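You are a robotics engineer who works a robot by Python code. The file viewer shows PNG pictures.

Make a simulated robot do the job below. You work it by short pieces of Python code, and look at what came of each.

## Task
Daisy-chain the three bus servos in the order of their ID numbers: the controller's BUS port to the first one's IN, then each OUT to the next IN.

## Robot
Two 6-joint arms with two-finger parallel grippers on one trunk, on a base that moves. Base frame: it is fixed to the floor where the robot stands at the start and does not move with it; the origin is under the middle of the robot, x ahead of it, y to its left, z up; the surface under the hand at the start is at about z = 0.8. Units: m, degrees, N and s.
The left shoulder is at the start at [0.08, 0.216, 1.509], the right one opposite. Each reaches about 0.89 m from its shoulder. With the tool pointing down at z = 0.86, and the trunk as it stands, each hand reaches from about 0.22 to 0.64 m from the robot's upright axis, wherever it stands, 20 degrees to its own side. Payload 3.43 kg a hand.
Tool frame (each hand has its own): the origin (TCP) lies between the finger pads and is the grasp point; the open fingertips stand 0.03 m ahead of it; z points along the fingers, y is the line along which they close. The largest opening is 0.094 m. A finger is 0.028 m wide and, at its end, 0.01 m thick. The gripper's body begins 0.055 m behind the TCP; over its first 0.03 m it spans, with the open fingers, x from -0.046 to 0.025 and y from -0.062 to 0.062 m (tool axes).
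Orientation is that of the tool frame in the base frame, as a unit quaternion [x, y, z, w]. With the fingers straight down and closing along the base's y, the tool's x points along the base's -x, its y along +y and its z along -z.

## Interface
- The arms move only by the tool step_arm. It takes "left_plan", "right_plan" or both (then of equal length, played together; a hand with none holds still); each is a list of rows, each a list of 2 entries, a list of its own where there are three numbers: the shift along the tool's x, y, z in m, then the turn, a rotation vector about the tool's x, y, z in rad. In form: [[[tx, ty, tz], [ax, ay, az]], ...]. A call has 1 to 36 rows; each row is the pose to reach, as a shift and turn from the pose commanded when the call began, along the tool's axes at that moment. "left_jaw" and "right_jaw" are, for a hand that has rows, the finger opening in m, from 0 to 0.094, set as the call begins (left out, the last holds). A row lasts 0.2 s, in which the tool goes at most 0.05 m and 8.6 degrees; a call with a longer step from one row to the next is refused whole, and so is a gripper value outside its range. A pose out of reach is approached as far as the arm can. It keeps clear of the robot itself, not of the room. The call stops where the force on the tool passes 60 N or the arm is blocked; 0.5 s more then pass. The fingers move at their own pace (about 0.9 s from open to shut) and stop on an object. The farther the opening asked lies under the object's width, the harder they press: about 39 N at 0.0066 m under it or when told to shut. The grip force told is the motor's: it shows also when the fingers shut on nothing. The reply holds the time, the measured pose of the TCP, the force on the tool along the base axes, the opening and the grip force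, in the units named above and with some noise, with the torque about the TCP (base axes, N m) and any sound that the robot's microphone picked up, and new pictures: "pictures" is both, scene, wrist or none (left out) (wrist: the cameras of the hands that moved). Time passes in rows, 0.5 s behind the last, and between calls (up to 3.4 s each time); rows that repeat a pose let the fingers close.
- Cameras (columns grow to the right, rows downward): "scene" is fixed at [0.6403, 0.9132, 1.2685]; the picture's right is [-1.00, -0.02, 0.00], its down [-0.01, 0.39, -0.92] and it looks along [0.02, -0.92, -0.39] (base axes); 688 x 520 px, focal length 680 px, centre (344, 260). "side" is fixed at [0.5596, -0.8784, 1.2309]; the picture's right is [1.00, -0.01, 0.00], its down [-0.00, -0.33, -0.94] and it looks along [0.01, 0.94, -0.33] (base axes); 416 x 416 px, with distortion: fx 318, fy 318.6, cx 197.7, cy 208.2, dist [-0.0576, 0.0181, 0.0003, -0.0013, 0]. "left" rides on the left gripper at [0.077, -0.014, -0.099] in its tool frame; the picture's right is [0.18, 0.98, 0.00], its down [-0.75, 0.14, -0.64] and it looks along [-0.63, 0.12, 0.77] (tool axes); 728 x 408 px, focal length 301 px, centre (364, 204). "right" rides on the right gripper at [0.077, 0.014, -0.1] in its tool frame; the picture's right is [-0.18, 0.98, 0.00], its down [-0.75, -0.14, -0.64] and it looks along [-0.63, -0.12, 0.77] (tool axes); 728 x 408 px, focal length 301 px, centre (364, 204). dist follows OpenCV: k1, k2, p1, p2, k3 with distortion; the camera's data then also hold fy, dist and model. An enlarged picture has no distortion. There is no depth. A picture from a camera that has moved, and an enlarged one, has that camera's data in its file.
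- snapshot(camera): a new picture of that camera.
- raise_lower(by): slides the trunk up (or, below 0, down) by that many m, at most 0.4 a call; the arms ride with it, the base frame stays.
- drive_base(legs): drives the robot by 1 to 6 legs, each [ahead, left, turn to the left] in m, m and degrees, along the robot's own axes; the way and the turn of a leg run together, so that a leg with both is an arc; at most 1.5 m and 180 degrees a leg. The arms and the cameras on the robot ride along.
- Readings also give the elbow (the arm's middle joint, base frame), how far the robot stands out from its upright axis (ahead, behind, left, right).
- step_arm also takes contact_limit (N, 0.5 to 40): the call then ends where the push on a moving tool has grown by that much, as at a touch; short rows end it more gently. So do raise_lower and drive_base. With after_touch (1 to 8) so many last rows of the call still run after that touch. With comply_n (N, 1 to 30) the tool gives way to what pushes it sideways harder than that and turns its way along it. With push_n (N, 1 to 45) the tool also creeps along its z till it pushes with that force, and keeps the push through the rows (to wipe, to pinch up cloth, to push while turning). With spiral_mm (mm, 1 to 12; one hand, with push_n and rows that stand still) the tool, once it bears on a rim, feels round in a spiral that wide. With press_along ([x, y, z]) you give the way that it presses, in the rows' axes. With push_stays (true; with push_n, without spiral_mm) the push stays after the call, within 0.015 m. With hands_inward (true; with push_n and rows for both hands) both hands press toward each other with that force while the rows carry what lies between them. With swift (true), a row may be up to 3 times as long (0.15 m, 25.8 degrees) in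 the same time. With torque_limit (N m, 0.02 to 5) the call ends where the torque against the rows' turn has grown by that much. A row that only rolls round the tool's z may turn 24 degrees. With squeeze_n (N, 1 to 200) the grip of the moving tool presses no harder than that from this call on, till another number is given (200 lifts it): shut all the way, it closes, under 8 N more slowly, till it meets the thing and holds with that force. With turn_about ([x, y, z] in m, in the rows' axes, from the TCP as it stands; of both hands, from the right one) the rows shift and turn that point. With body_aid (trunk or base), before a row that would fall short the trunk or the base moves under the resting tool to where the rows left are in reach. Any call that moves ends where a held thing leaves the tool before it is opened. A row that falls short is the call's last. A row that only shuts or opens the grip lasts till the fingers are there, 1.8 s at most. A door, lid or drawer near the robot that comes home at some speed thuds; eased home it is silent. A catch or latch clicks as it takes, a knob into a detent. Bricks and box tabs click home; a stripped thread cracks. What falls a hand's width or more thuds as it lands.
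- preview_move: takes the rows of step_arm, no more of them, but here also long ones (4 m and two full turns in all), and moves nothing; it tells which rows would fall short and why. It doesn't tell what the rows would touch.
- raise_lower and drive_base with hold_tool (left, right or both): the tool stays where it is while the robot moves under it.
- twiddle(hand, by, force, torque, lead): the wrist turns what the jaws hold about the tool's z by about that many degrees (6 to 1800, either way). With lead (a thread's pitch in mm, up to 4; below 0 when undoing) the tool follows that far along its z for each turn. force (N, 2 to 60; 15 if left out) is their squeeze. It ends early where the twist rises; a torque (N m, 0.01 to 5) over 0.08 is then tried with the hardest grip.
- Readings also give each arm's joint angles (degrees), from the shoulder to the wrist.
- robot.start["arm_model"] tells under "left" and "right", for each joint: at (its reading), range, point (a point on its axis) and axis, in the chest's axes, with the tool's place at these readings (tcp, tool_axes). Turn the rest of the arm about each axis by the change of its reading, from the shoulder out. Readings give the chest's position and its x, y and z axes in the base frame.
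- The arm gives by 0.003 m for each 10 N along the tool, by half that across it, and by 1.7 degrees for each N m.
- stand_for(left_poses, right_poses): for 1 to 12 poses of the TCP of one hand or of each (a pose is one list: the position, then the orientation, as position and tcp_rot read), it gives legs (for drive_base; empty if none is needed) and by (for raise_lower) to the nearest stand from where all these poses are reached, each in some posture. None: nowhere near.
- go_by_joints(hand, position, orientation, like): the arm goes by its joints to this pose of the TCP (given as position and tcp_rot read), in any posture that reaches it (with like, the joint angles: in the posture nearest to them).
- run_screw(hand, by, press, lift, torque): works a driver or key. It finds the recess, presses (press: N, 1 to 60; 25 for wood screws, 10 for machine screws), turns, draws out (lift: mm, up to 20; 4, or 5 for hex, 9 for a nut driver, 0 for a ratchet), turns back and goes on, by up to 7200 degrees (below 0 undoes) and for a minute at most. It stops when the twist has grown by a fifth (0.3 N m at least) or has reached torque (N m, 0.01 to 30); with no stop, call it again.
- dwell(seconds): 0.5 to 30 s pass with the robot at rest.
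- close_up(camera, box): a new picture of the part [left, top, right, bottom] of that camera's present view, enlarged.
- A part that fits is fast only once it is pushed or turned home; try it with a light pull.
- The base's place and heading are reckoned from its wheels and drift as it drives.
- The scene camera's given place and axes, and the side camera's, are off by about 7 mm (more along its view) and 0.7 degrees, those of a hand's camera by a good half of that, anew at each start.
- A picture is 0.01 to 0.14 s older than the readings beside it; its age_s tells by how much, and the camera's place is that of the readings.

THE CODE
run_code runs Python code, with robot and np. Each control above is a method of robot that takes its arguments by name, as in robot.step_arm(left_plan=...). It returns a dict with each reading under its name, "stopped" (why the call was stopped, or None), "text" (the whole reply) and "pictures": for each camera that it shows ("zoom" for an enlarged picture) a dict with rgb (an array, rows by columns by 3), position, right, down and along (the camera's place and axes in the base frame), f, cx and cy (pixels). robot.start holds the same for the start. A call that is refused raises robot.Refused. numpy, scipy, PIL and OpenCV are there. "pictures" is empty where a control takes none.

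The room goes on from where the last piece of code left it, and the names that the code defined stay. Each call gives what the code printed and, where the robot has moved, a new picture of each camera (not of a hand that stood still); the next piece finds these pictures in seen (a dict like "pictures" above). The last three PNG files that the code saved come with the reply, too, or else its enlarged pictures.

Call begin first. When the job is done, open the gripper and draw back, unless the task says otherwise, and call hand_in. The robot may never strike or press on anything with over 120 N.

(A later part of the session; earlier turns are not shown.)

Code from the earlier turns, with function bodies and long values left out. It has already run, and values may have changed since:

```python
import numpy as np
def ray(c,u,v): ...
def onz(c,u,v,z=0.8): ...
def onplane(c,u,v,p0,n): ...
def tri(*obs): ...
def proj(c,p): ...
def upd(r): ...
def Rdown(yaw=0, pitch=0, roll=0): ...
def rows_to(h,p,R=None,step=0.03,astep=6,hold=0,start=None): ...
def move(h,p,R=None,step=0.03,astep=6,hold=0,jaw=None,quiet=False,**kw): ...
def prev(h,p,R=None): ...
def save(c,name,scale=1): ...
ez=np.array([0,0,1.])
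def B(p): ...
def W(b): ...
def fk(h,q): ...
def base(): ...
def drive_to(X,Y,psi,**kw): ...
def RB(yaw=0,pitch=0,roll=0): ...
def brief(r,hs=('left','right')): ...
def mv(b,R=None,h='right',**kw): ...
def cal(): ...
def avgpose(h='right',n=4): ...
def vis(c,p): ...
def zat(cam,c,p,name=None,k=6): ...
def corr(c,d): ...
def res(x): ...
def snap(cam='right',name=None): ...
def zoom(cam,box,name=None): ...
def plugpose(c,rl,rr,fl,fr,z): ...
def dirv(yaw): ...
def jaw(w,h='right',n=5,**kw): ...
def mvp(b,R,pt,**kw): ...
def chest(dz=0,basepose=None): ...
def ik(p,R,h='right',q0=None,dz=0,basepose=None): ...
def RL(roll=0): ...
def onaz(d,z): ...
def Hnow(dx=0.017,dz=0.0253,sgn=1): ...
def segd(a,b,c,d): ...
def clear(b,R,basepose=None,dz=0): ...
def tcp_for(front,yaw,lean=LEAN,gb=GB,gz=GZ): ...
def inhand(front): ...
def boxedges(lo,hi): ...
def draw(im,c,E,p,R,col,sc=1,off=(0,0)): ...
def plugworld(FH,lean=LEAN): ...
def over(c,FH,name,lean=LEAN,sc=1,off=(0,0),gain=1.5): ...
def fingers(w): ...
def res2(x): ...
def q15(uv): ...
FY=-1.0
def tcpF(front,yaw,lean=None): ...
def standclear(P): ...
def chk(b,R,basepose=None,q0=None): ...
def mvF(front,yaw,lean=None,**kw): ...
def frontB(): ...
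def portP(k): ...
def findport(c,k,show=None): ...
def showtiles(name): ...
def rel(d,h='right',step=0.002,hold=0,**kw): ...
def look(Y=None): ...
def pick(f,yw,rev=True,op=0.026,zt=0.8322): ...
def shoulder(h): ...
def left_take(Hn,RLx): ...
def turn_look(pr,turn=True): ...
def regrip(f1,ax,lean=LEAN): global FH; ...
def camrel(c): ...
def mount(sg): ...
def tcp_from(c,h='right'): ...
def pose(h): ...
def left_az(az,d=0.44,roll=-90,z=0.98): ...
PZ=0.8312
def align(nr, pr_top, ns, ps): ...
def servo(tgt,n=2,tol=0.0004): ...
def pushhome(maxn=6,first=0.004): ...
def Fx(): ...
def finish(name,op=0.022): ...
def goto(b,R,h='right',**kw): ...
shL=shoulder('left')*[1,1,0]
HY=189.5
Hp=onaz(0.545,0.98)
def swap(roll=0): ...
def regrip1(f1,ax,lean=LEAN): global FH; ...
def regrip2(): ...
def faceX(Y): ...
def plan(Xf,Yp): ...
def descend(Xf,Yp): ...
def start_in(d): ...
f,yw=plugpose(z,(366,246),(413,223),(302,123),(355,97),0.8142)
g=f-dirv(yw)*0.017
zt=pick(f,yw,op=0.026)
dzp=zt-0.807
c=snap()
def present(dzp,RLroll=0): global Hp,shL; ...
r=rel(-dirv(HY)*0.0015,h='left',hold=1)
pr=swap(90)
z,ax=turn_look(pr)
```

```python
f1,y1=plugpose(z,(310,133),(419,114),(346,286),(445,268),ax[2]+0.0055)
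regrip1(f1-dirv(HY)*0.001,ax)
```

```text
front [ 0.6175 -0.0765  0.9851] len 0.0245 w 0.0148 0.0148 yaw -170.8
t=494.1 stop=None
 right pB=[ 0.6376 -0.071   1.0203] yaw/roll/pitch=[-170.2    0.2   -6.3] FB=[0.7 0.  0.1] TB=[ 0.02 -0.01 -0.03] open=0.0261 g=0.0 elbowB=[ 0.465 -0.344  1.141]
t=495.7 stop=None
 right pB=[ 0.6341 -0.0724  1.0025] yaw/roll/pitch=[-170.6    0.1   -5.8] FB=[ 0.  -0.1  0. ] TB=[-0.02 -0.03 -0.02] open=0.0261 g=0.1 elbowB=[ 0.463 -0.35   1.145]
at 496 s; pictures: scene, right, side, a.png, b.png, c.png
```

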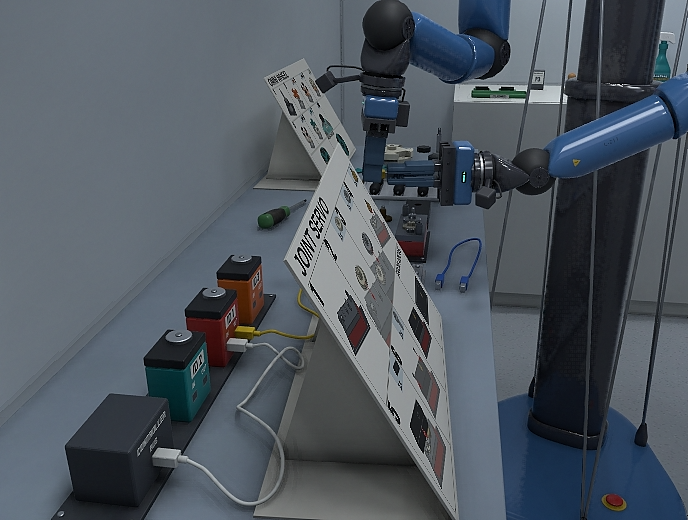

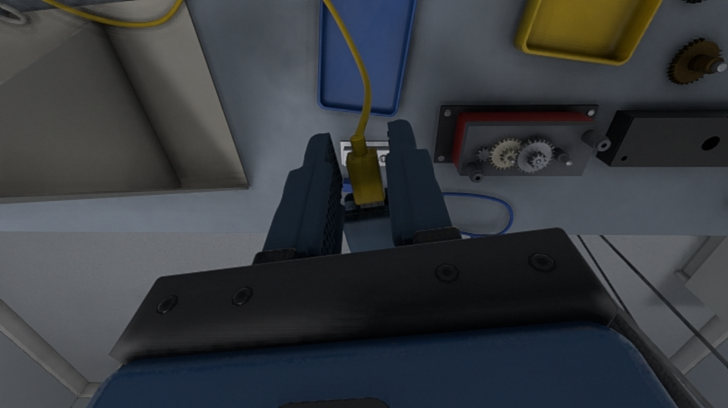

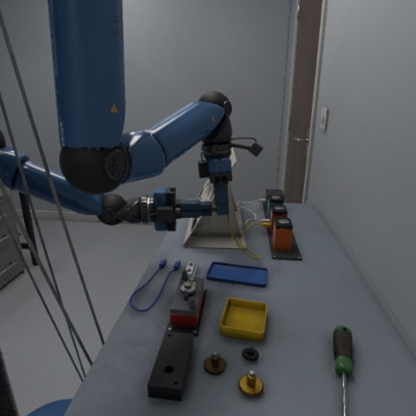

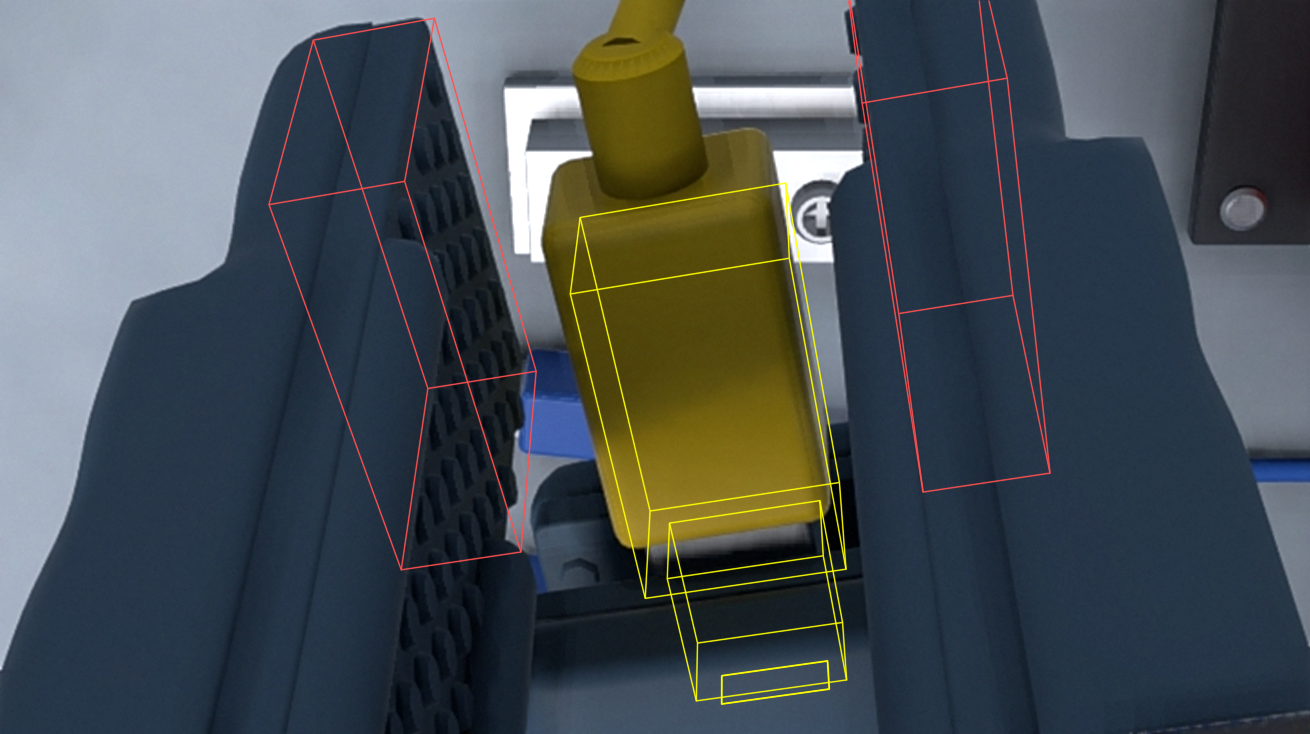

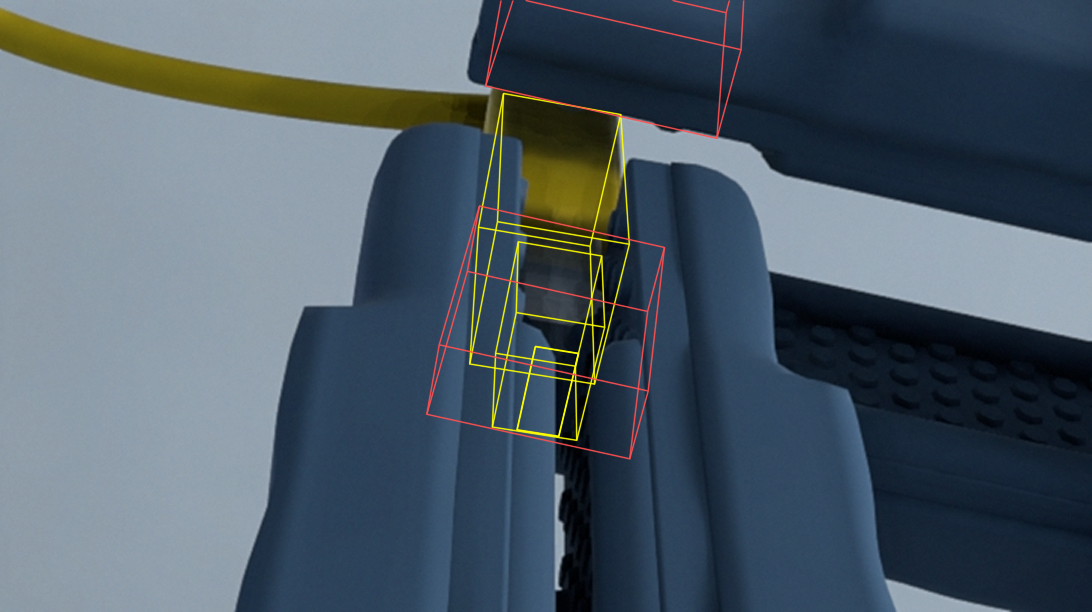

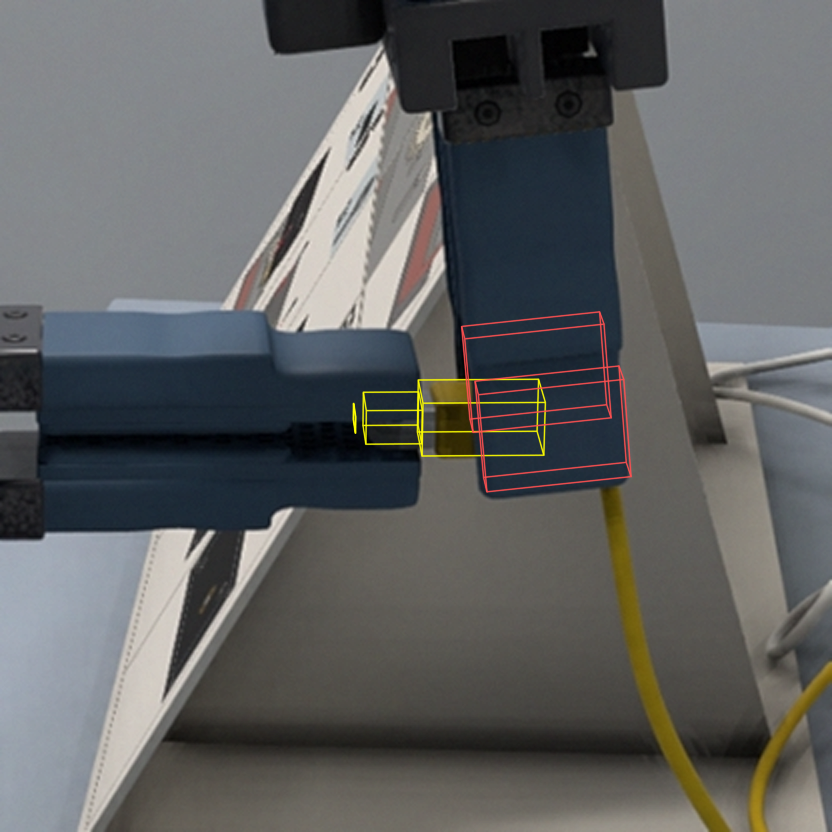

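```python
r=rel(-dirv(HY)*0.0035-dirv(HY+90)*0.0004,hold=2)
regrip2()
r=left_az(78,roll=0)
r=mvF([0.69,-0.05,0.965],130,step=0.015,astep=5)
r=mvF([0.76,-0.01,0.955],70,step=0.015,astep=5)
r=mvF([0.805,0.05,0.955],FY,step=0.015,astep=5)
r=drive_to(0.25,-0.16,68,contact_limit=3); snap('right','b.png')
r=drive_to(0.25,-0.04,68,contact_limit=3); print(frontB())
```

```text
t=496.6 stop=None
 right pB=[ 0.6385 -0.0722  1.0025] yaw/roll/pitch=[-170.6    0.1   -5.8] FB=[0.  0.  0.2] TB=[-0.    0.03  0.  ] open=0.0261 g=0.0 elbowB=[ 0.464 -0.352  1.143]
   front [ 0.618  -0.077   0.9796]
t=498.2 stop=None
 right pB=[ 0.6386 -0.0719  1.0023] yaw/roll/pitch=[-170.7   -0.1   -5.8] FB=[-0.4  1.6  0.2] TB=[ 0.03 -0.02 -0.03] open=0.0137 g=39.1 elbowB=[ 0.464 -0.352  1.143]
t=498.2 stop=None
 left pB=[ 0.5838 -0.0799  0.9807] yaw/roll/pitch=[-81.2  89.7  -0.5] FB=[ 0.1 -0.9  0.2] TB=[ 0.01  0.   -0.04] open=0.0071 g=29.4 elbowB=[ 0.11  -0.159  1.142]
t=499.2 stop=None
 left pB=[ 0.5827 -0.0797  0.9804] yaw/roll/pitch=[ 98.8  89.7 179.5] FB=[ 0.4 -0.1 -0.1] TB=[ 0.   -0.02  0.  ] open=0.0198 g=0.1 elbowB=[ 0.113 -0.16   1.142]
t=500.4 stop=None
 left pB=[ 0.5221 -0.0904  0.9807] yaw/roll/pitch=[ 98.8  89.7 179.5] FB=[-0.5  0.3 -1.3] TB=[ 0.01 -0.02  0.  ] open=0.0198 g=0.1 elbowB=[ 0.05  -0.172  1.143]
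t=507.6 stop=None
 left pB=[0.1668 0.262  0.9815] yaw/roll/pitch=[78.3  0.1 90. ] FB=[-0.2  0.3  1.1] TB=[-0.02 -0.    0.02] open=0.0198 g=0.0 elbowB=[ 0.068 -0.208  1.142]
t=510.4 stop=None
 right pB=[ 0.7011 -0.0671  0.9862] yaw/roll/pitch=[129.7   0.3  -6. ] FB=[ 0.9  0.  -0.7] TB=[-0.03  0.02 -0.02] open=0.0137 g=38.9 elbowB=[ 0.496 -0.302  1.142]
t=513.2 stop=None
 right pB=[ 0.7517 -0.0299  0.9797] yaw/roll/pitch=[70.3 -0.1 -5.9] FB=[-0.9  0.3  0.3] TB=[-0.03 -0.    0.03] open=0.0137 g=39.3 elbowB=[ 0.547 -0.248  1.155]
t=516.5 stop=None
 right pB=[0.7836 0.0497 0.9789] yaw/roll/pitch=[-1.2  0.2 -5.8] FB=[-1.  -0.6  0. ] TB=[-0.02 -0.03  0.01] open=0.0137 g=39.1 elbowB=[ 0.598 -0.191  1.184]
drive None (array([ 0.2511, -0.1607]), np.float64(68.7))
drive None (array([ 0.2485, -0.0421]), np.float64(68.9))
[0.8063 0.3308 0.9556]
at 523 s; pictures: scene, right, left, side, a.png, b.png
```

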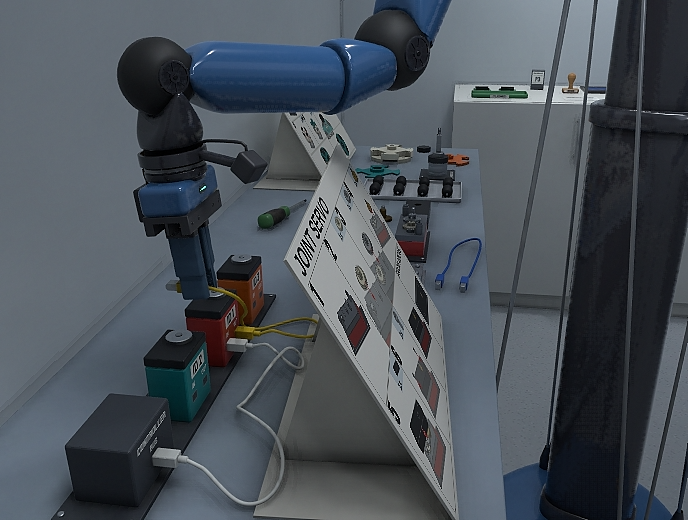

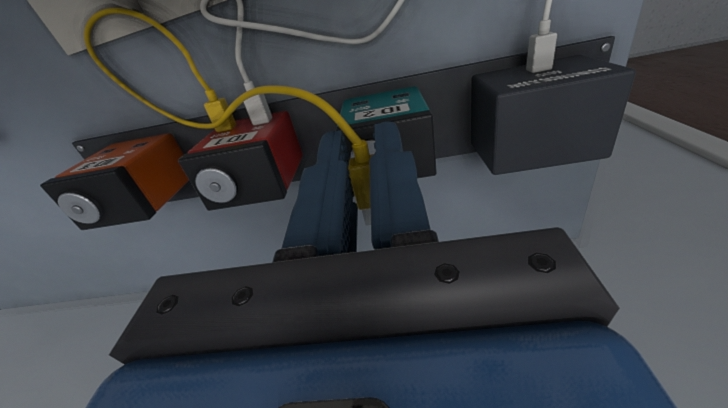

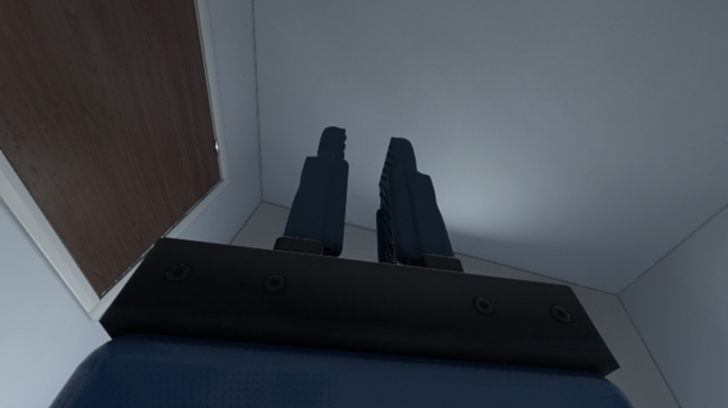

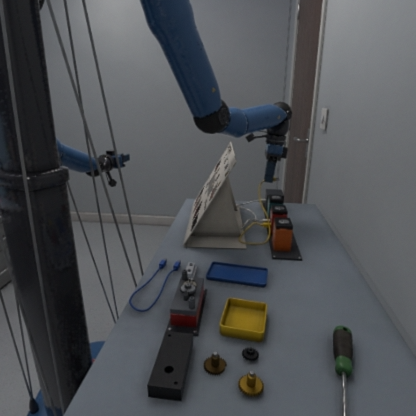

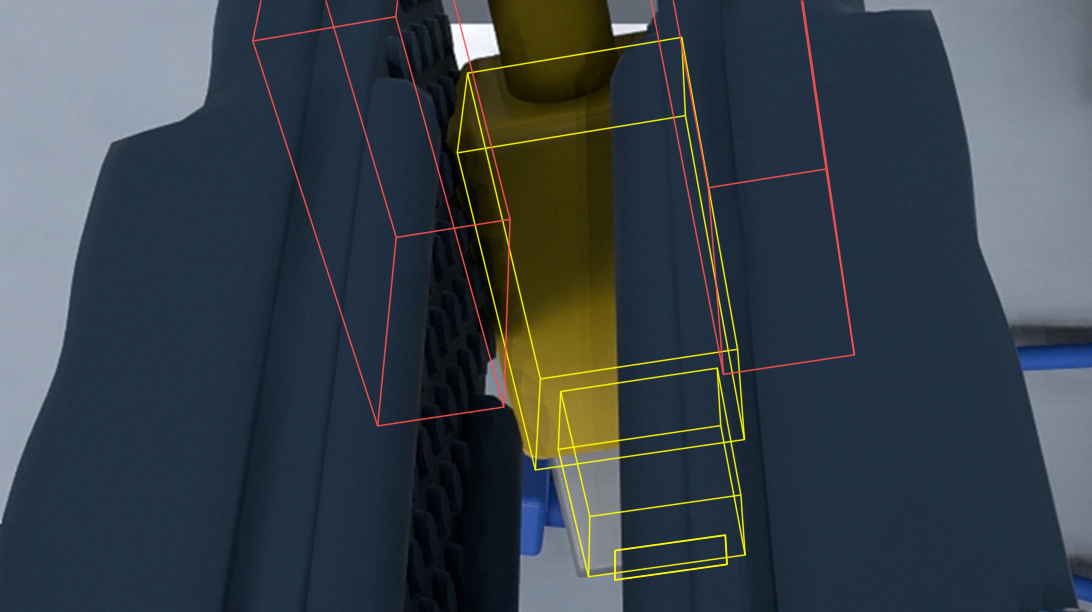

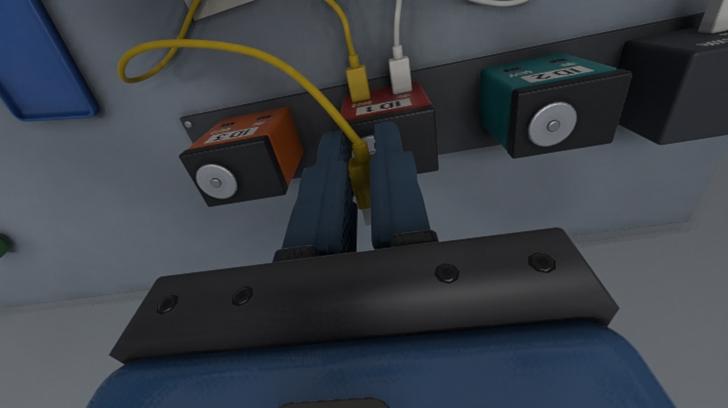

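```python
FH=np.array([-0.0242,0,0.021])
r=drive_to(0.25,0.075,68,contact_limit=3); snap('right','a.png')
r=mvF([0.78,0.53,0.95],15,-8,step=0.008,contact_limit=2.5,hold=2); print(frontB())
```

```text
drive None (array([0.2542, 0.0767]), np.float64(68.6))
t=530.5 stop=None
 right pB=[0.758  0.5242 0.9734] yaw/roll/pitch=[15.  -0.1 -7.7] FB=[0.4 0.3 1. ] TB=[-0.02 -0.01  0.03] open=0.0137 g=38.7 elbowB=[0.612 0.268 1.228]
[0.7785 0.5309 0.95  ]
at 531 s; pictures: scene, right, left, side, a.png
```

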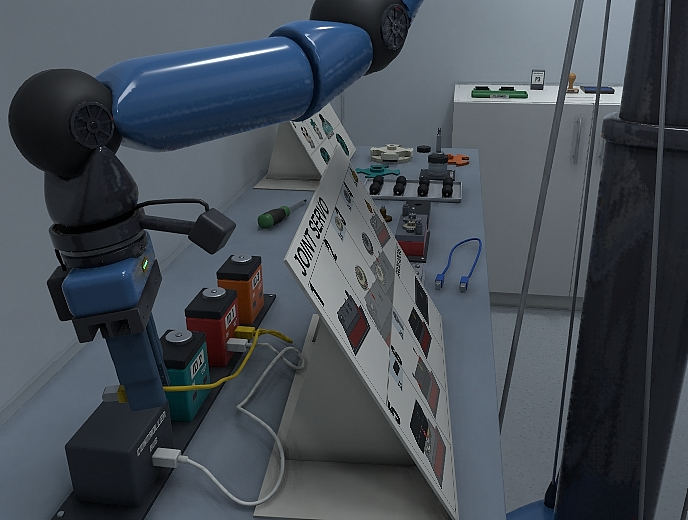

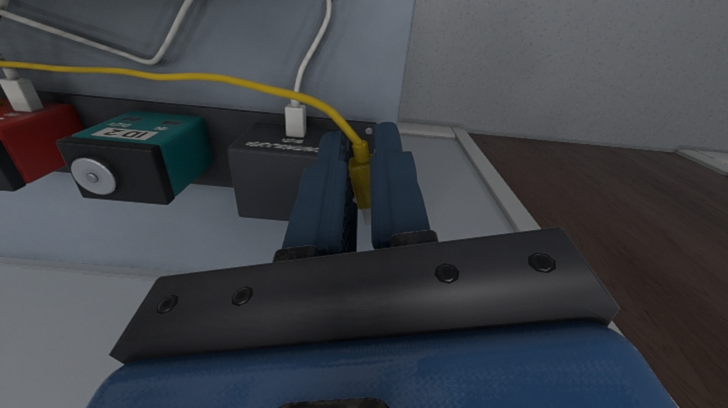

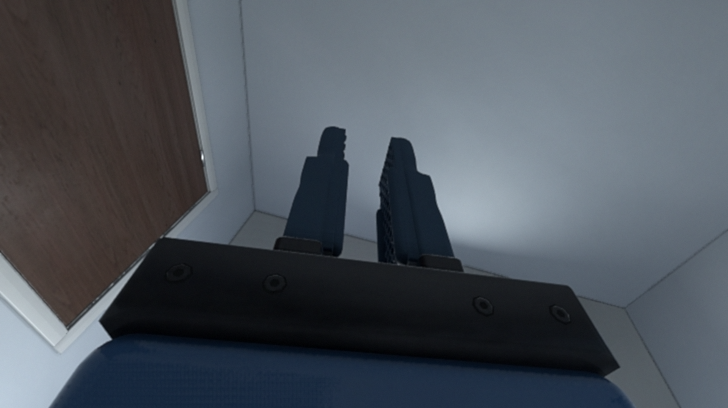

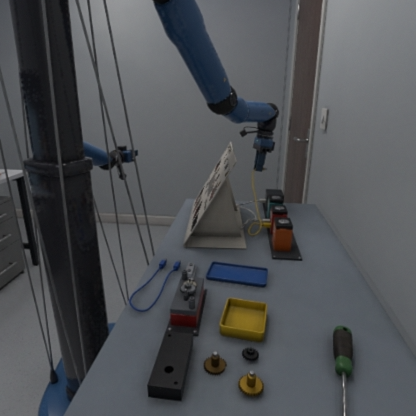

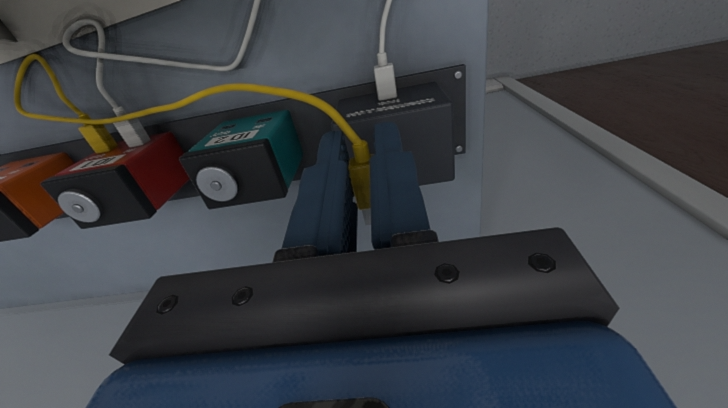

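```python
print(chk(*tcpF([0.778,0.49,0.92],-8,-12)))
r=mvF([0.778,0.49,0.92],-8,-12,step=0.008,contact_limit=3)
r=drive_to(0.252,-0.035,68,contact_limit=3); print(frontB())
c=snap(); TILES=[]
for k in ('2OUT','2IN'):
    o=findport(c,k)
    if o: print('   ->',B(onz(*o,PZ)))
showtiles('a.png')
```

```text
q3=56 err=0.0000 fore=0.055 elbow=0.101 cam=0.040
t=532.8 stop=None
 right pB=[0.7578 0.4913 0.9453] yaw/roll/pitch=[ -8.    0.2 -12.6] FB=[ 0.9  0.5 -0.2] TB=[ 0.   -0.02 -0.01] open=0.0137 g=39.0 elbowB=[0.608 0.237 1.209]
drive None (array([ 0.249 , -0.0373]), np.float64(69.0))
[0.7761 0.3785 0.9193]
no port 2OUT
no port 2IN
Traceback (most recent call last):
  File "code89", line 9, in <module>
    showtiles('a.png')
    ~~~~~~~~~^^^^^^^^^
  File "code48", line 23, in showtiles
    Image.fromarray(np.vstack([np.hstack(t[i:i+4]) for i in range(0,len(t),4)])).save(name)
                    ~~~~~~~~~^^^^^^^^^^^^^^^^^^^^^^^^^^^^^^^^^^^^^^^^^^^^^^^^^^
ValueError: need at least one array to concatenate
at 536 s; pictures: scene, right, left, side, 817_zoom.png, 818_zoom.png
```

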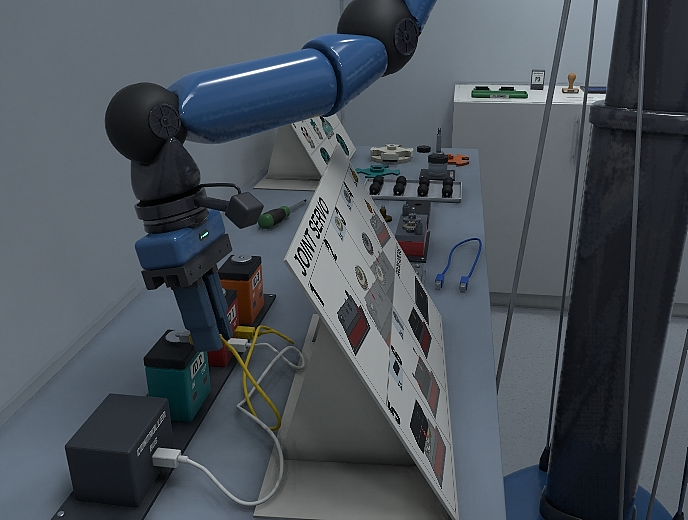

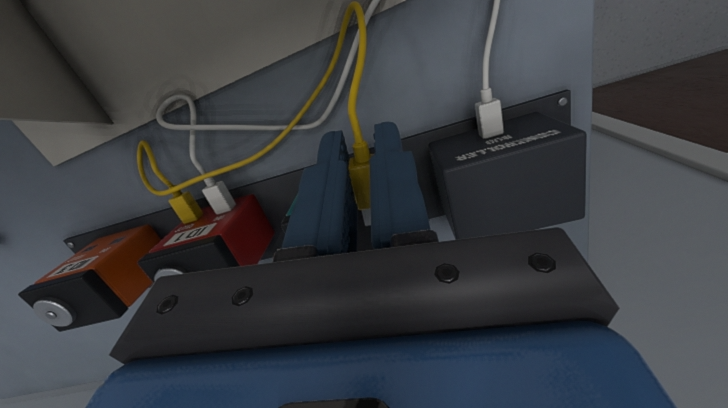

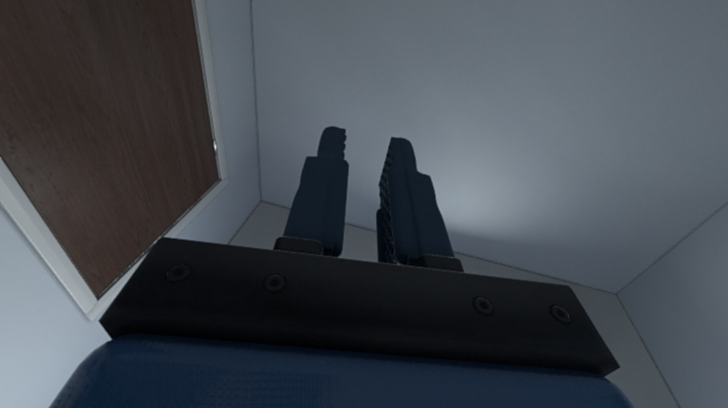

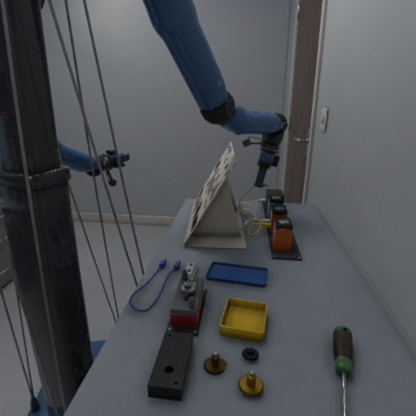

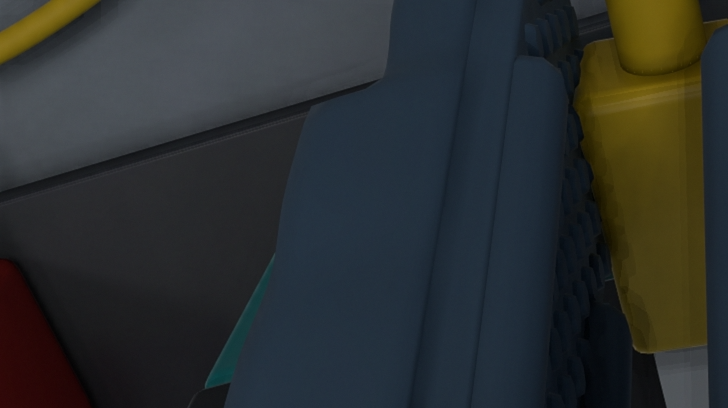

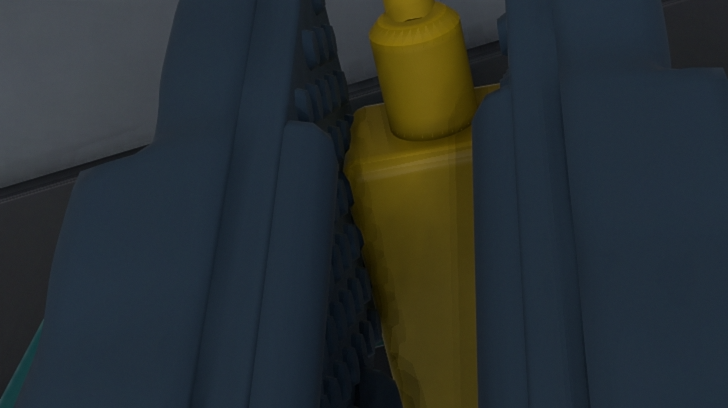

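```python
print('screws',B(onz(c,70,245,0.8078)),B(onz(c,563,102,0.8078)))
pb_=B(onz(c,492,136,0.8367)); p1_=B(onz(c,226,211,0.8367)); print(pb_,p1_)
tp=p1_+(pb_-p1_)*(0.119/0.226); print(tp)
plan(*tp[:2])
```

```text
screws [0.7833 0.0367 0.8078] [0.7913 0.5275 0.8078]
[0.7907 0.4641 0.8367] [0.7869 0.2414 0.8367]
[0.7889 0.3587 0.8367]
   [0.77  0.359 0.925] -15 q3=61 err=0.0000 fore=0.050 elbow=0.097 cam=0.028
   [0.771 0.359 0.885] -15 q3=49 err=0.0000 fore=0.042 elbow=0.101 cam=0.031
   [0.771 0.359 0.858] -15 q3=39 err=0.0000 fore=0.041 elbow=0.109 cam=0.044
   [0.771 0.359 0.843] -9 q3=41 err=0.0000 fore=0.023 elbow=0.104 cam=0.042
   [0.772 0.359 0.831] -6 q3=39 err=0.0000 fore=0.014 elbow=0.105 cam=0.035
   [0.795 0.359 0.831] -6 q3=30 err=0.0000 fore=0.035 elbow=0.117 cam=0.053
at 536 s; pictures: none, as the robot has not moved
```

```python
def descend2(Xf,Yp,z0=0.915):
    for fr,ln,st in [([Xf-0.019,Yp,z0],-14,0.008),([Xf-0.019,Yp,0.885],-15,0.006),([Xf-0.019,Yp,0.858],-14,0.005),([Xf-0.018,Yp,0.843],-9,0.004),([Xf-0.0165,Yp,PZ],-6.0,0.004)]:
        r=mvF(fr,FY,ln,step=st,astep=3,contact_limit=3,hold=1)
        if r['stopped']: break
    print(frontB()); return r
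r=descend2(*tp[:2])
zr,zs=look()
```

```text
t=537.0 stop=None
 right pB=[0.75   0.3609 0.9409] yaw/roll/pitch=[ -0.8  -0.2 -14. ] FB=[-1.3  0.9  0.3] TB=[-0.    0.01 -0.03] open=0.0137 g=39.2 elbowB=[0.606 0.115 1.197]
t=538.7 stop=None
 right pB=[0.7522 0.3599 0.9113] yaw/roll/pitch=[ -1.2   0.  -15.1] FB=[ 0.4 -0.4  0.4] TB=[0.03 0.   0.02] open=0.0137 g=39.1 elbowB=[0.612 0.122 1.207]
t=540.3 stop=None
 right pB=[0.7511 0.3576 0.8816] yaw/roll/pitch=[ -1.1  -0.  -14.2] FB=[0.8 0.4 0.4] TB=[-0.02 -0.02 -0.04] open=0.0137 g=39.0 elbowB=[0.618 0.132 1.212]
t=541.5 stop=None
 right pB=[0.7502 0.3581 0.8662] yaw/roll/pitch=[-0.8  0.2 -8.8] FB=[-0.4  0.   0. ] TB=[-0.01 -0.   -0.02] open=0.0137 g=38.8 elbowB=[0.607 0.13  1.208]
t=542.7 stop=None
 right pB=[0.7502 0.3573 0.8536] yaw/roll/pitch=[-1.1 -0.2 -6.2] FB=[-0.5  0.3  0.1] TB=[-0.03 -0.02 -0.01] open=0.0137 g=38.7 elbowB=[0.602 0.13  1.209]
[0.7708 0.3561 0.8301]
at 543 s; pictures: scene, right, left, side, a.png, b.png
```

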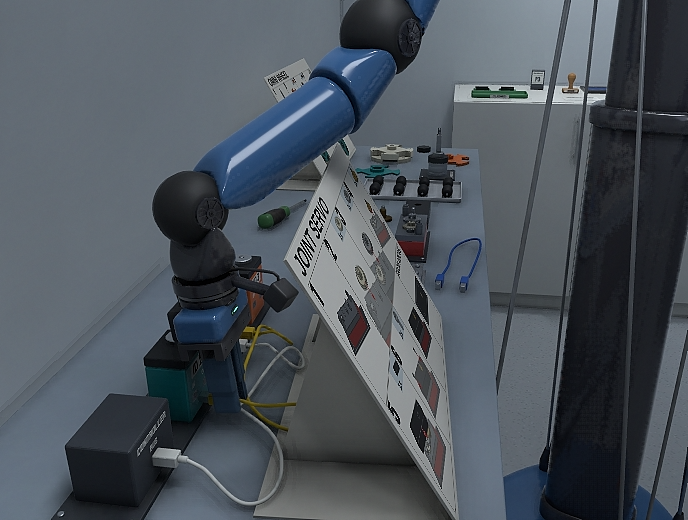

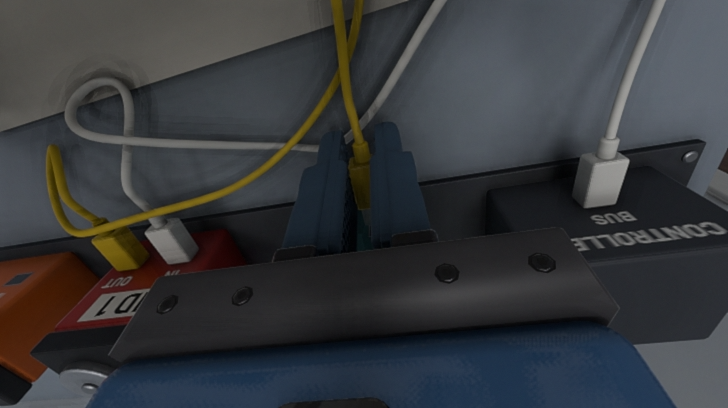

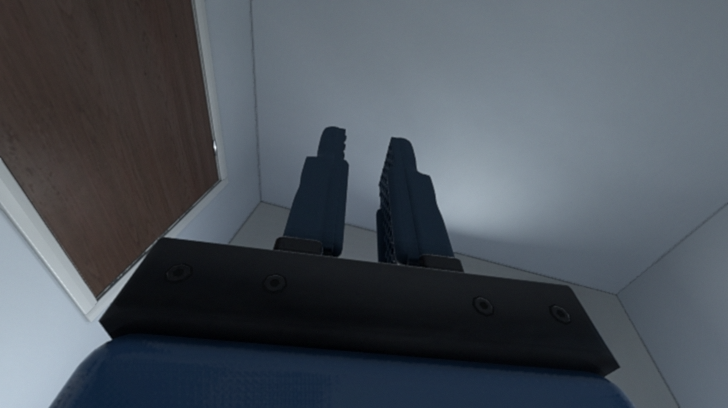

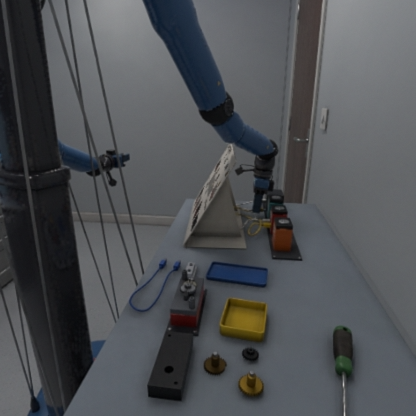

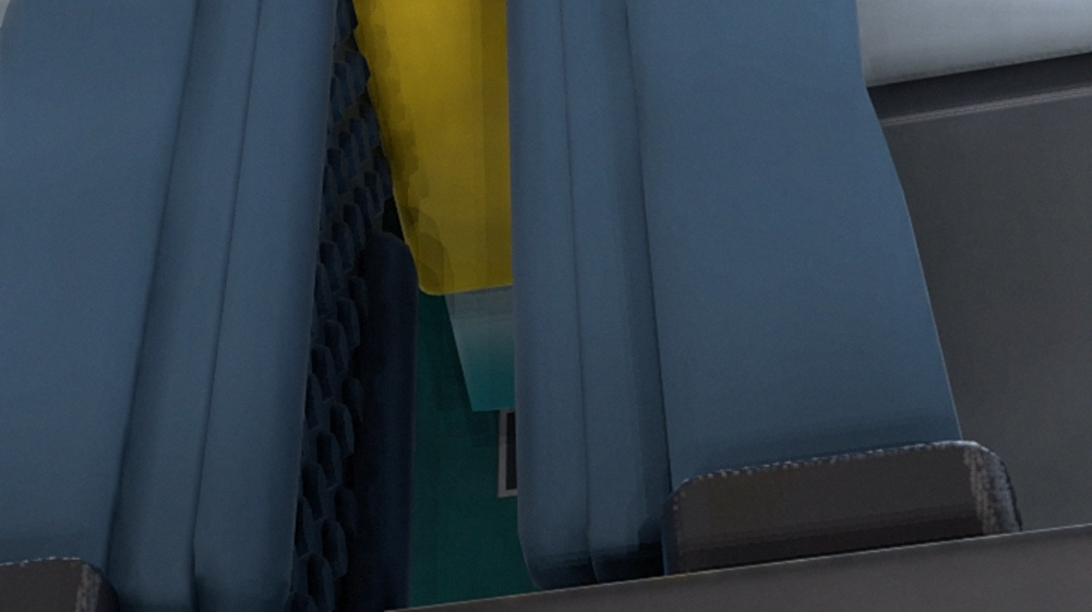

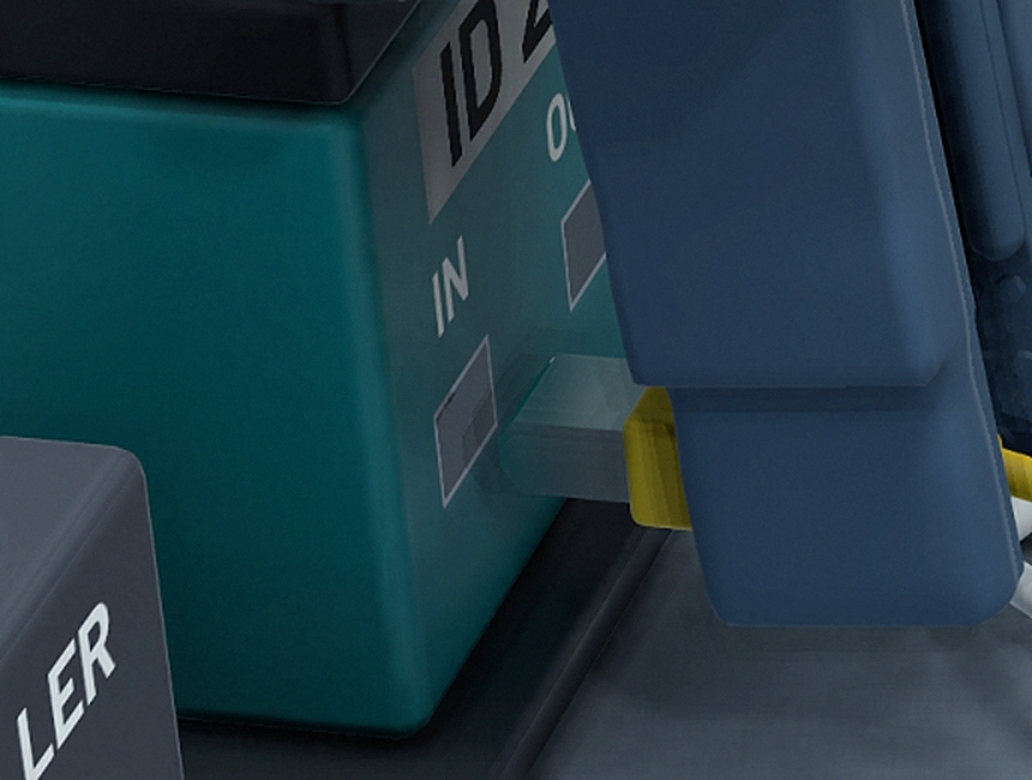

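```python
d=align((473,412),(498,498),[(511,422),(555,355)],[(433,415),(487,334),(498,427),(444,508)])
start_in(d)
zr,zs=look()
```

```text
offset mm (along,left,up) [6.26 2.04 0.56] resid px [-0.1 -0.9 -0.9 -0.8]
t=544.0 stop=None
 right pB=[0.7531 0.3598 0.8541] yaw/roll/pitch=[-1.1 -0.2 -6.2] FB=[-0.4  0.7 -0.1] TB=[-0.01  0.01 -0.06] open=0.0137 g=39.3 elbowB=[0.608 0.135 1.213]
   front [0.7756 0.3587 0.8328]
t=545.7 stop=stopped in row 6 (right hand): the force on the tool changed by as much as was asked; the commanded pose now lies on the row's line, as far along as the tool got
 right pB=[0.757  0.3609 0.8544] yaw/roll/pitch=[-1.1 -0.2 -6.2] FB=[-0.8 -0.4  0.2] TB=[ 0.02  0.01 -0.02] open=0.0137 g=38.5 elbowB=[0.611 0.135 1.214]
   front [0.7793 0.3597 0.8312]
at 546 s; pictures: scene, right, left, side, a.png, b.png
```

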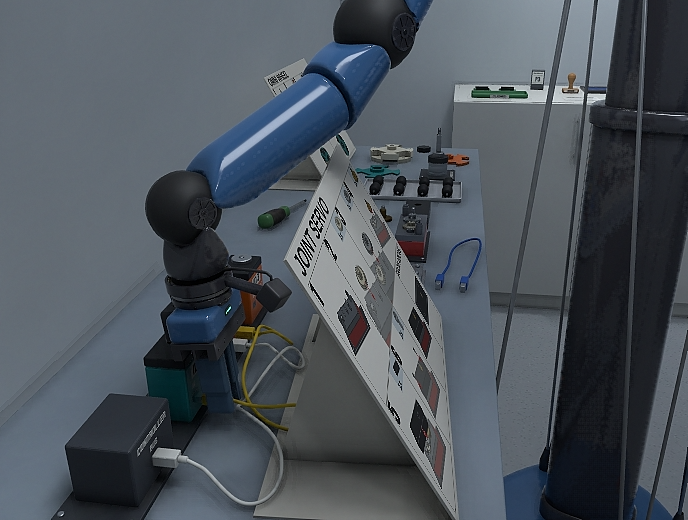

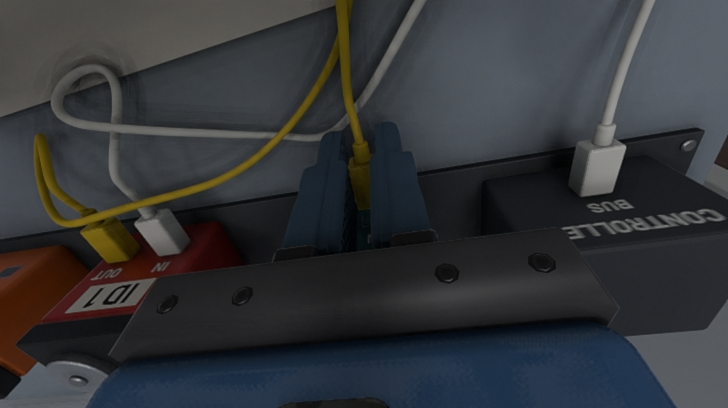

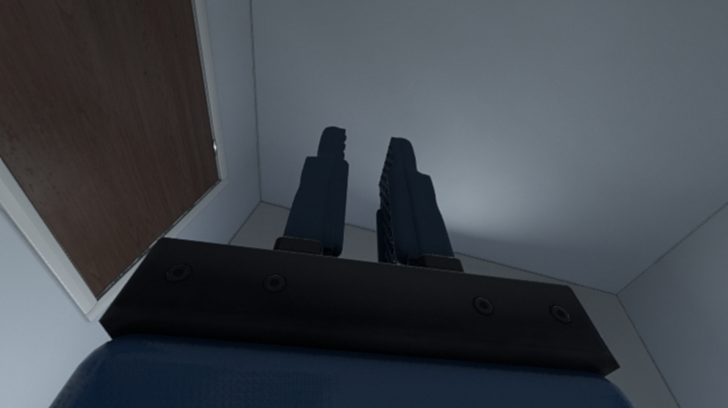

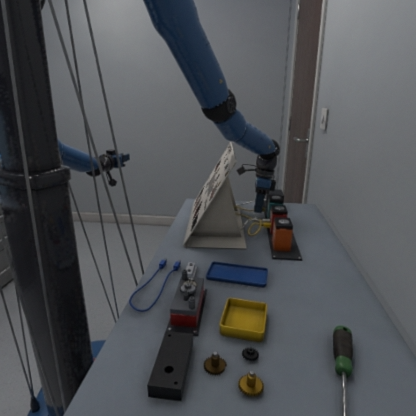

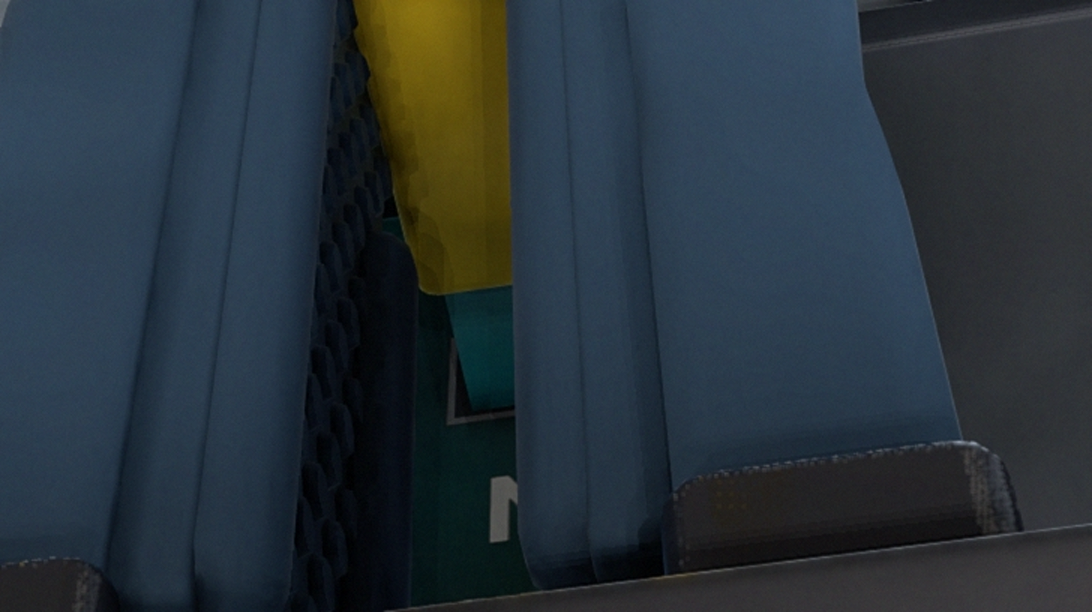

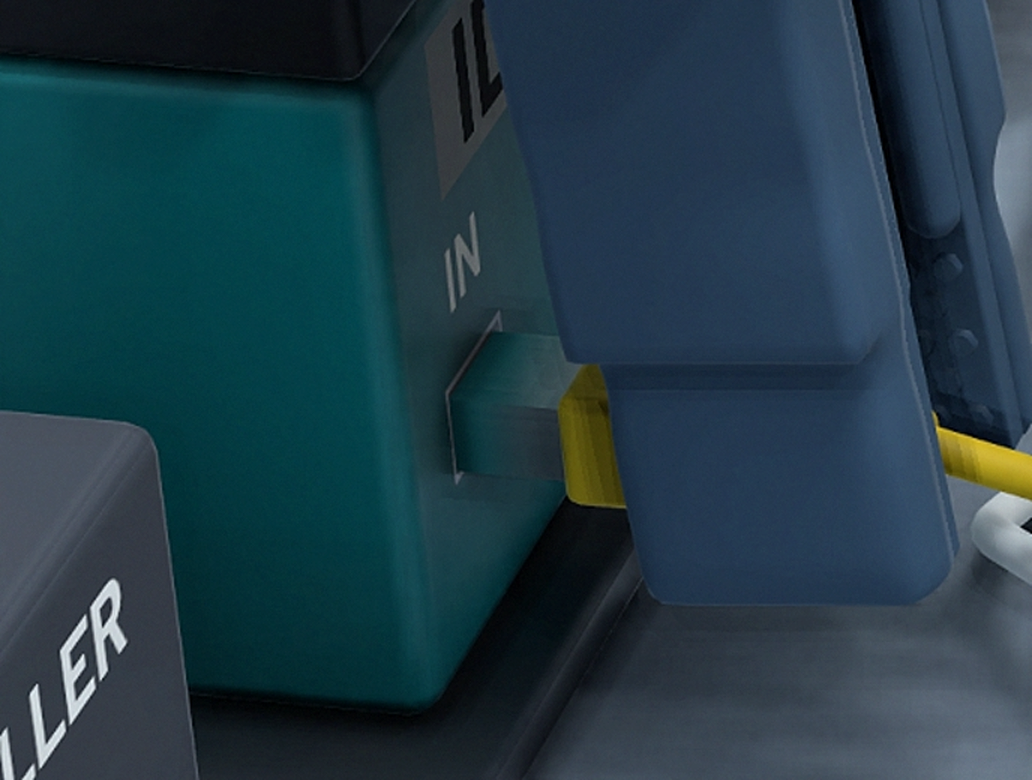

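```python
d=align((473,412),(447,425),[(453,400),(497,333)],[(445,394),(500,311),(511,404),(456,485)])
r=rel(dirv(FY+90)*d[1]+ez*d[2],hold=2,step=0.001)
r=rel(dirv(FY)*0.004,step=0.0008,contact_limit=9,hold=2)
zr,zs=look()
```

```text
offset mm (along,left,up) [ 0.2  -0.64 -0.64] resid px [0.1 1.4 1.4 1.2]
t=546.4 stop=None
 right pB=[0.7573 0.3604 0.8544] yaw/roll/pitch=[-1.1 -0.1 -6.2] FB=[-0.6  0.1  0.1] TB=[ 0.06 -0.    0.03] open=0.0137 g=39.7 elbowB=[0.61  0.136 1.214]
   front [0.7785 0.3588 0.831 ]
t=548.0 stop=None
 right pB=[0.7585 0.3586 0.8532] yaw/roll/pitch=[-1.1 -0.2 -6.3] FB=[-3.8  0.4  0.8] TB=[0.03 0.03 0.01] open=0.0137 g=39.1 elbowB=[0.613 0.137 1.216]
   front [0.7814 0.3588 0.8305]
at 548 s; pictures: scene, left, side, a.png, b.png
```

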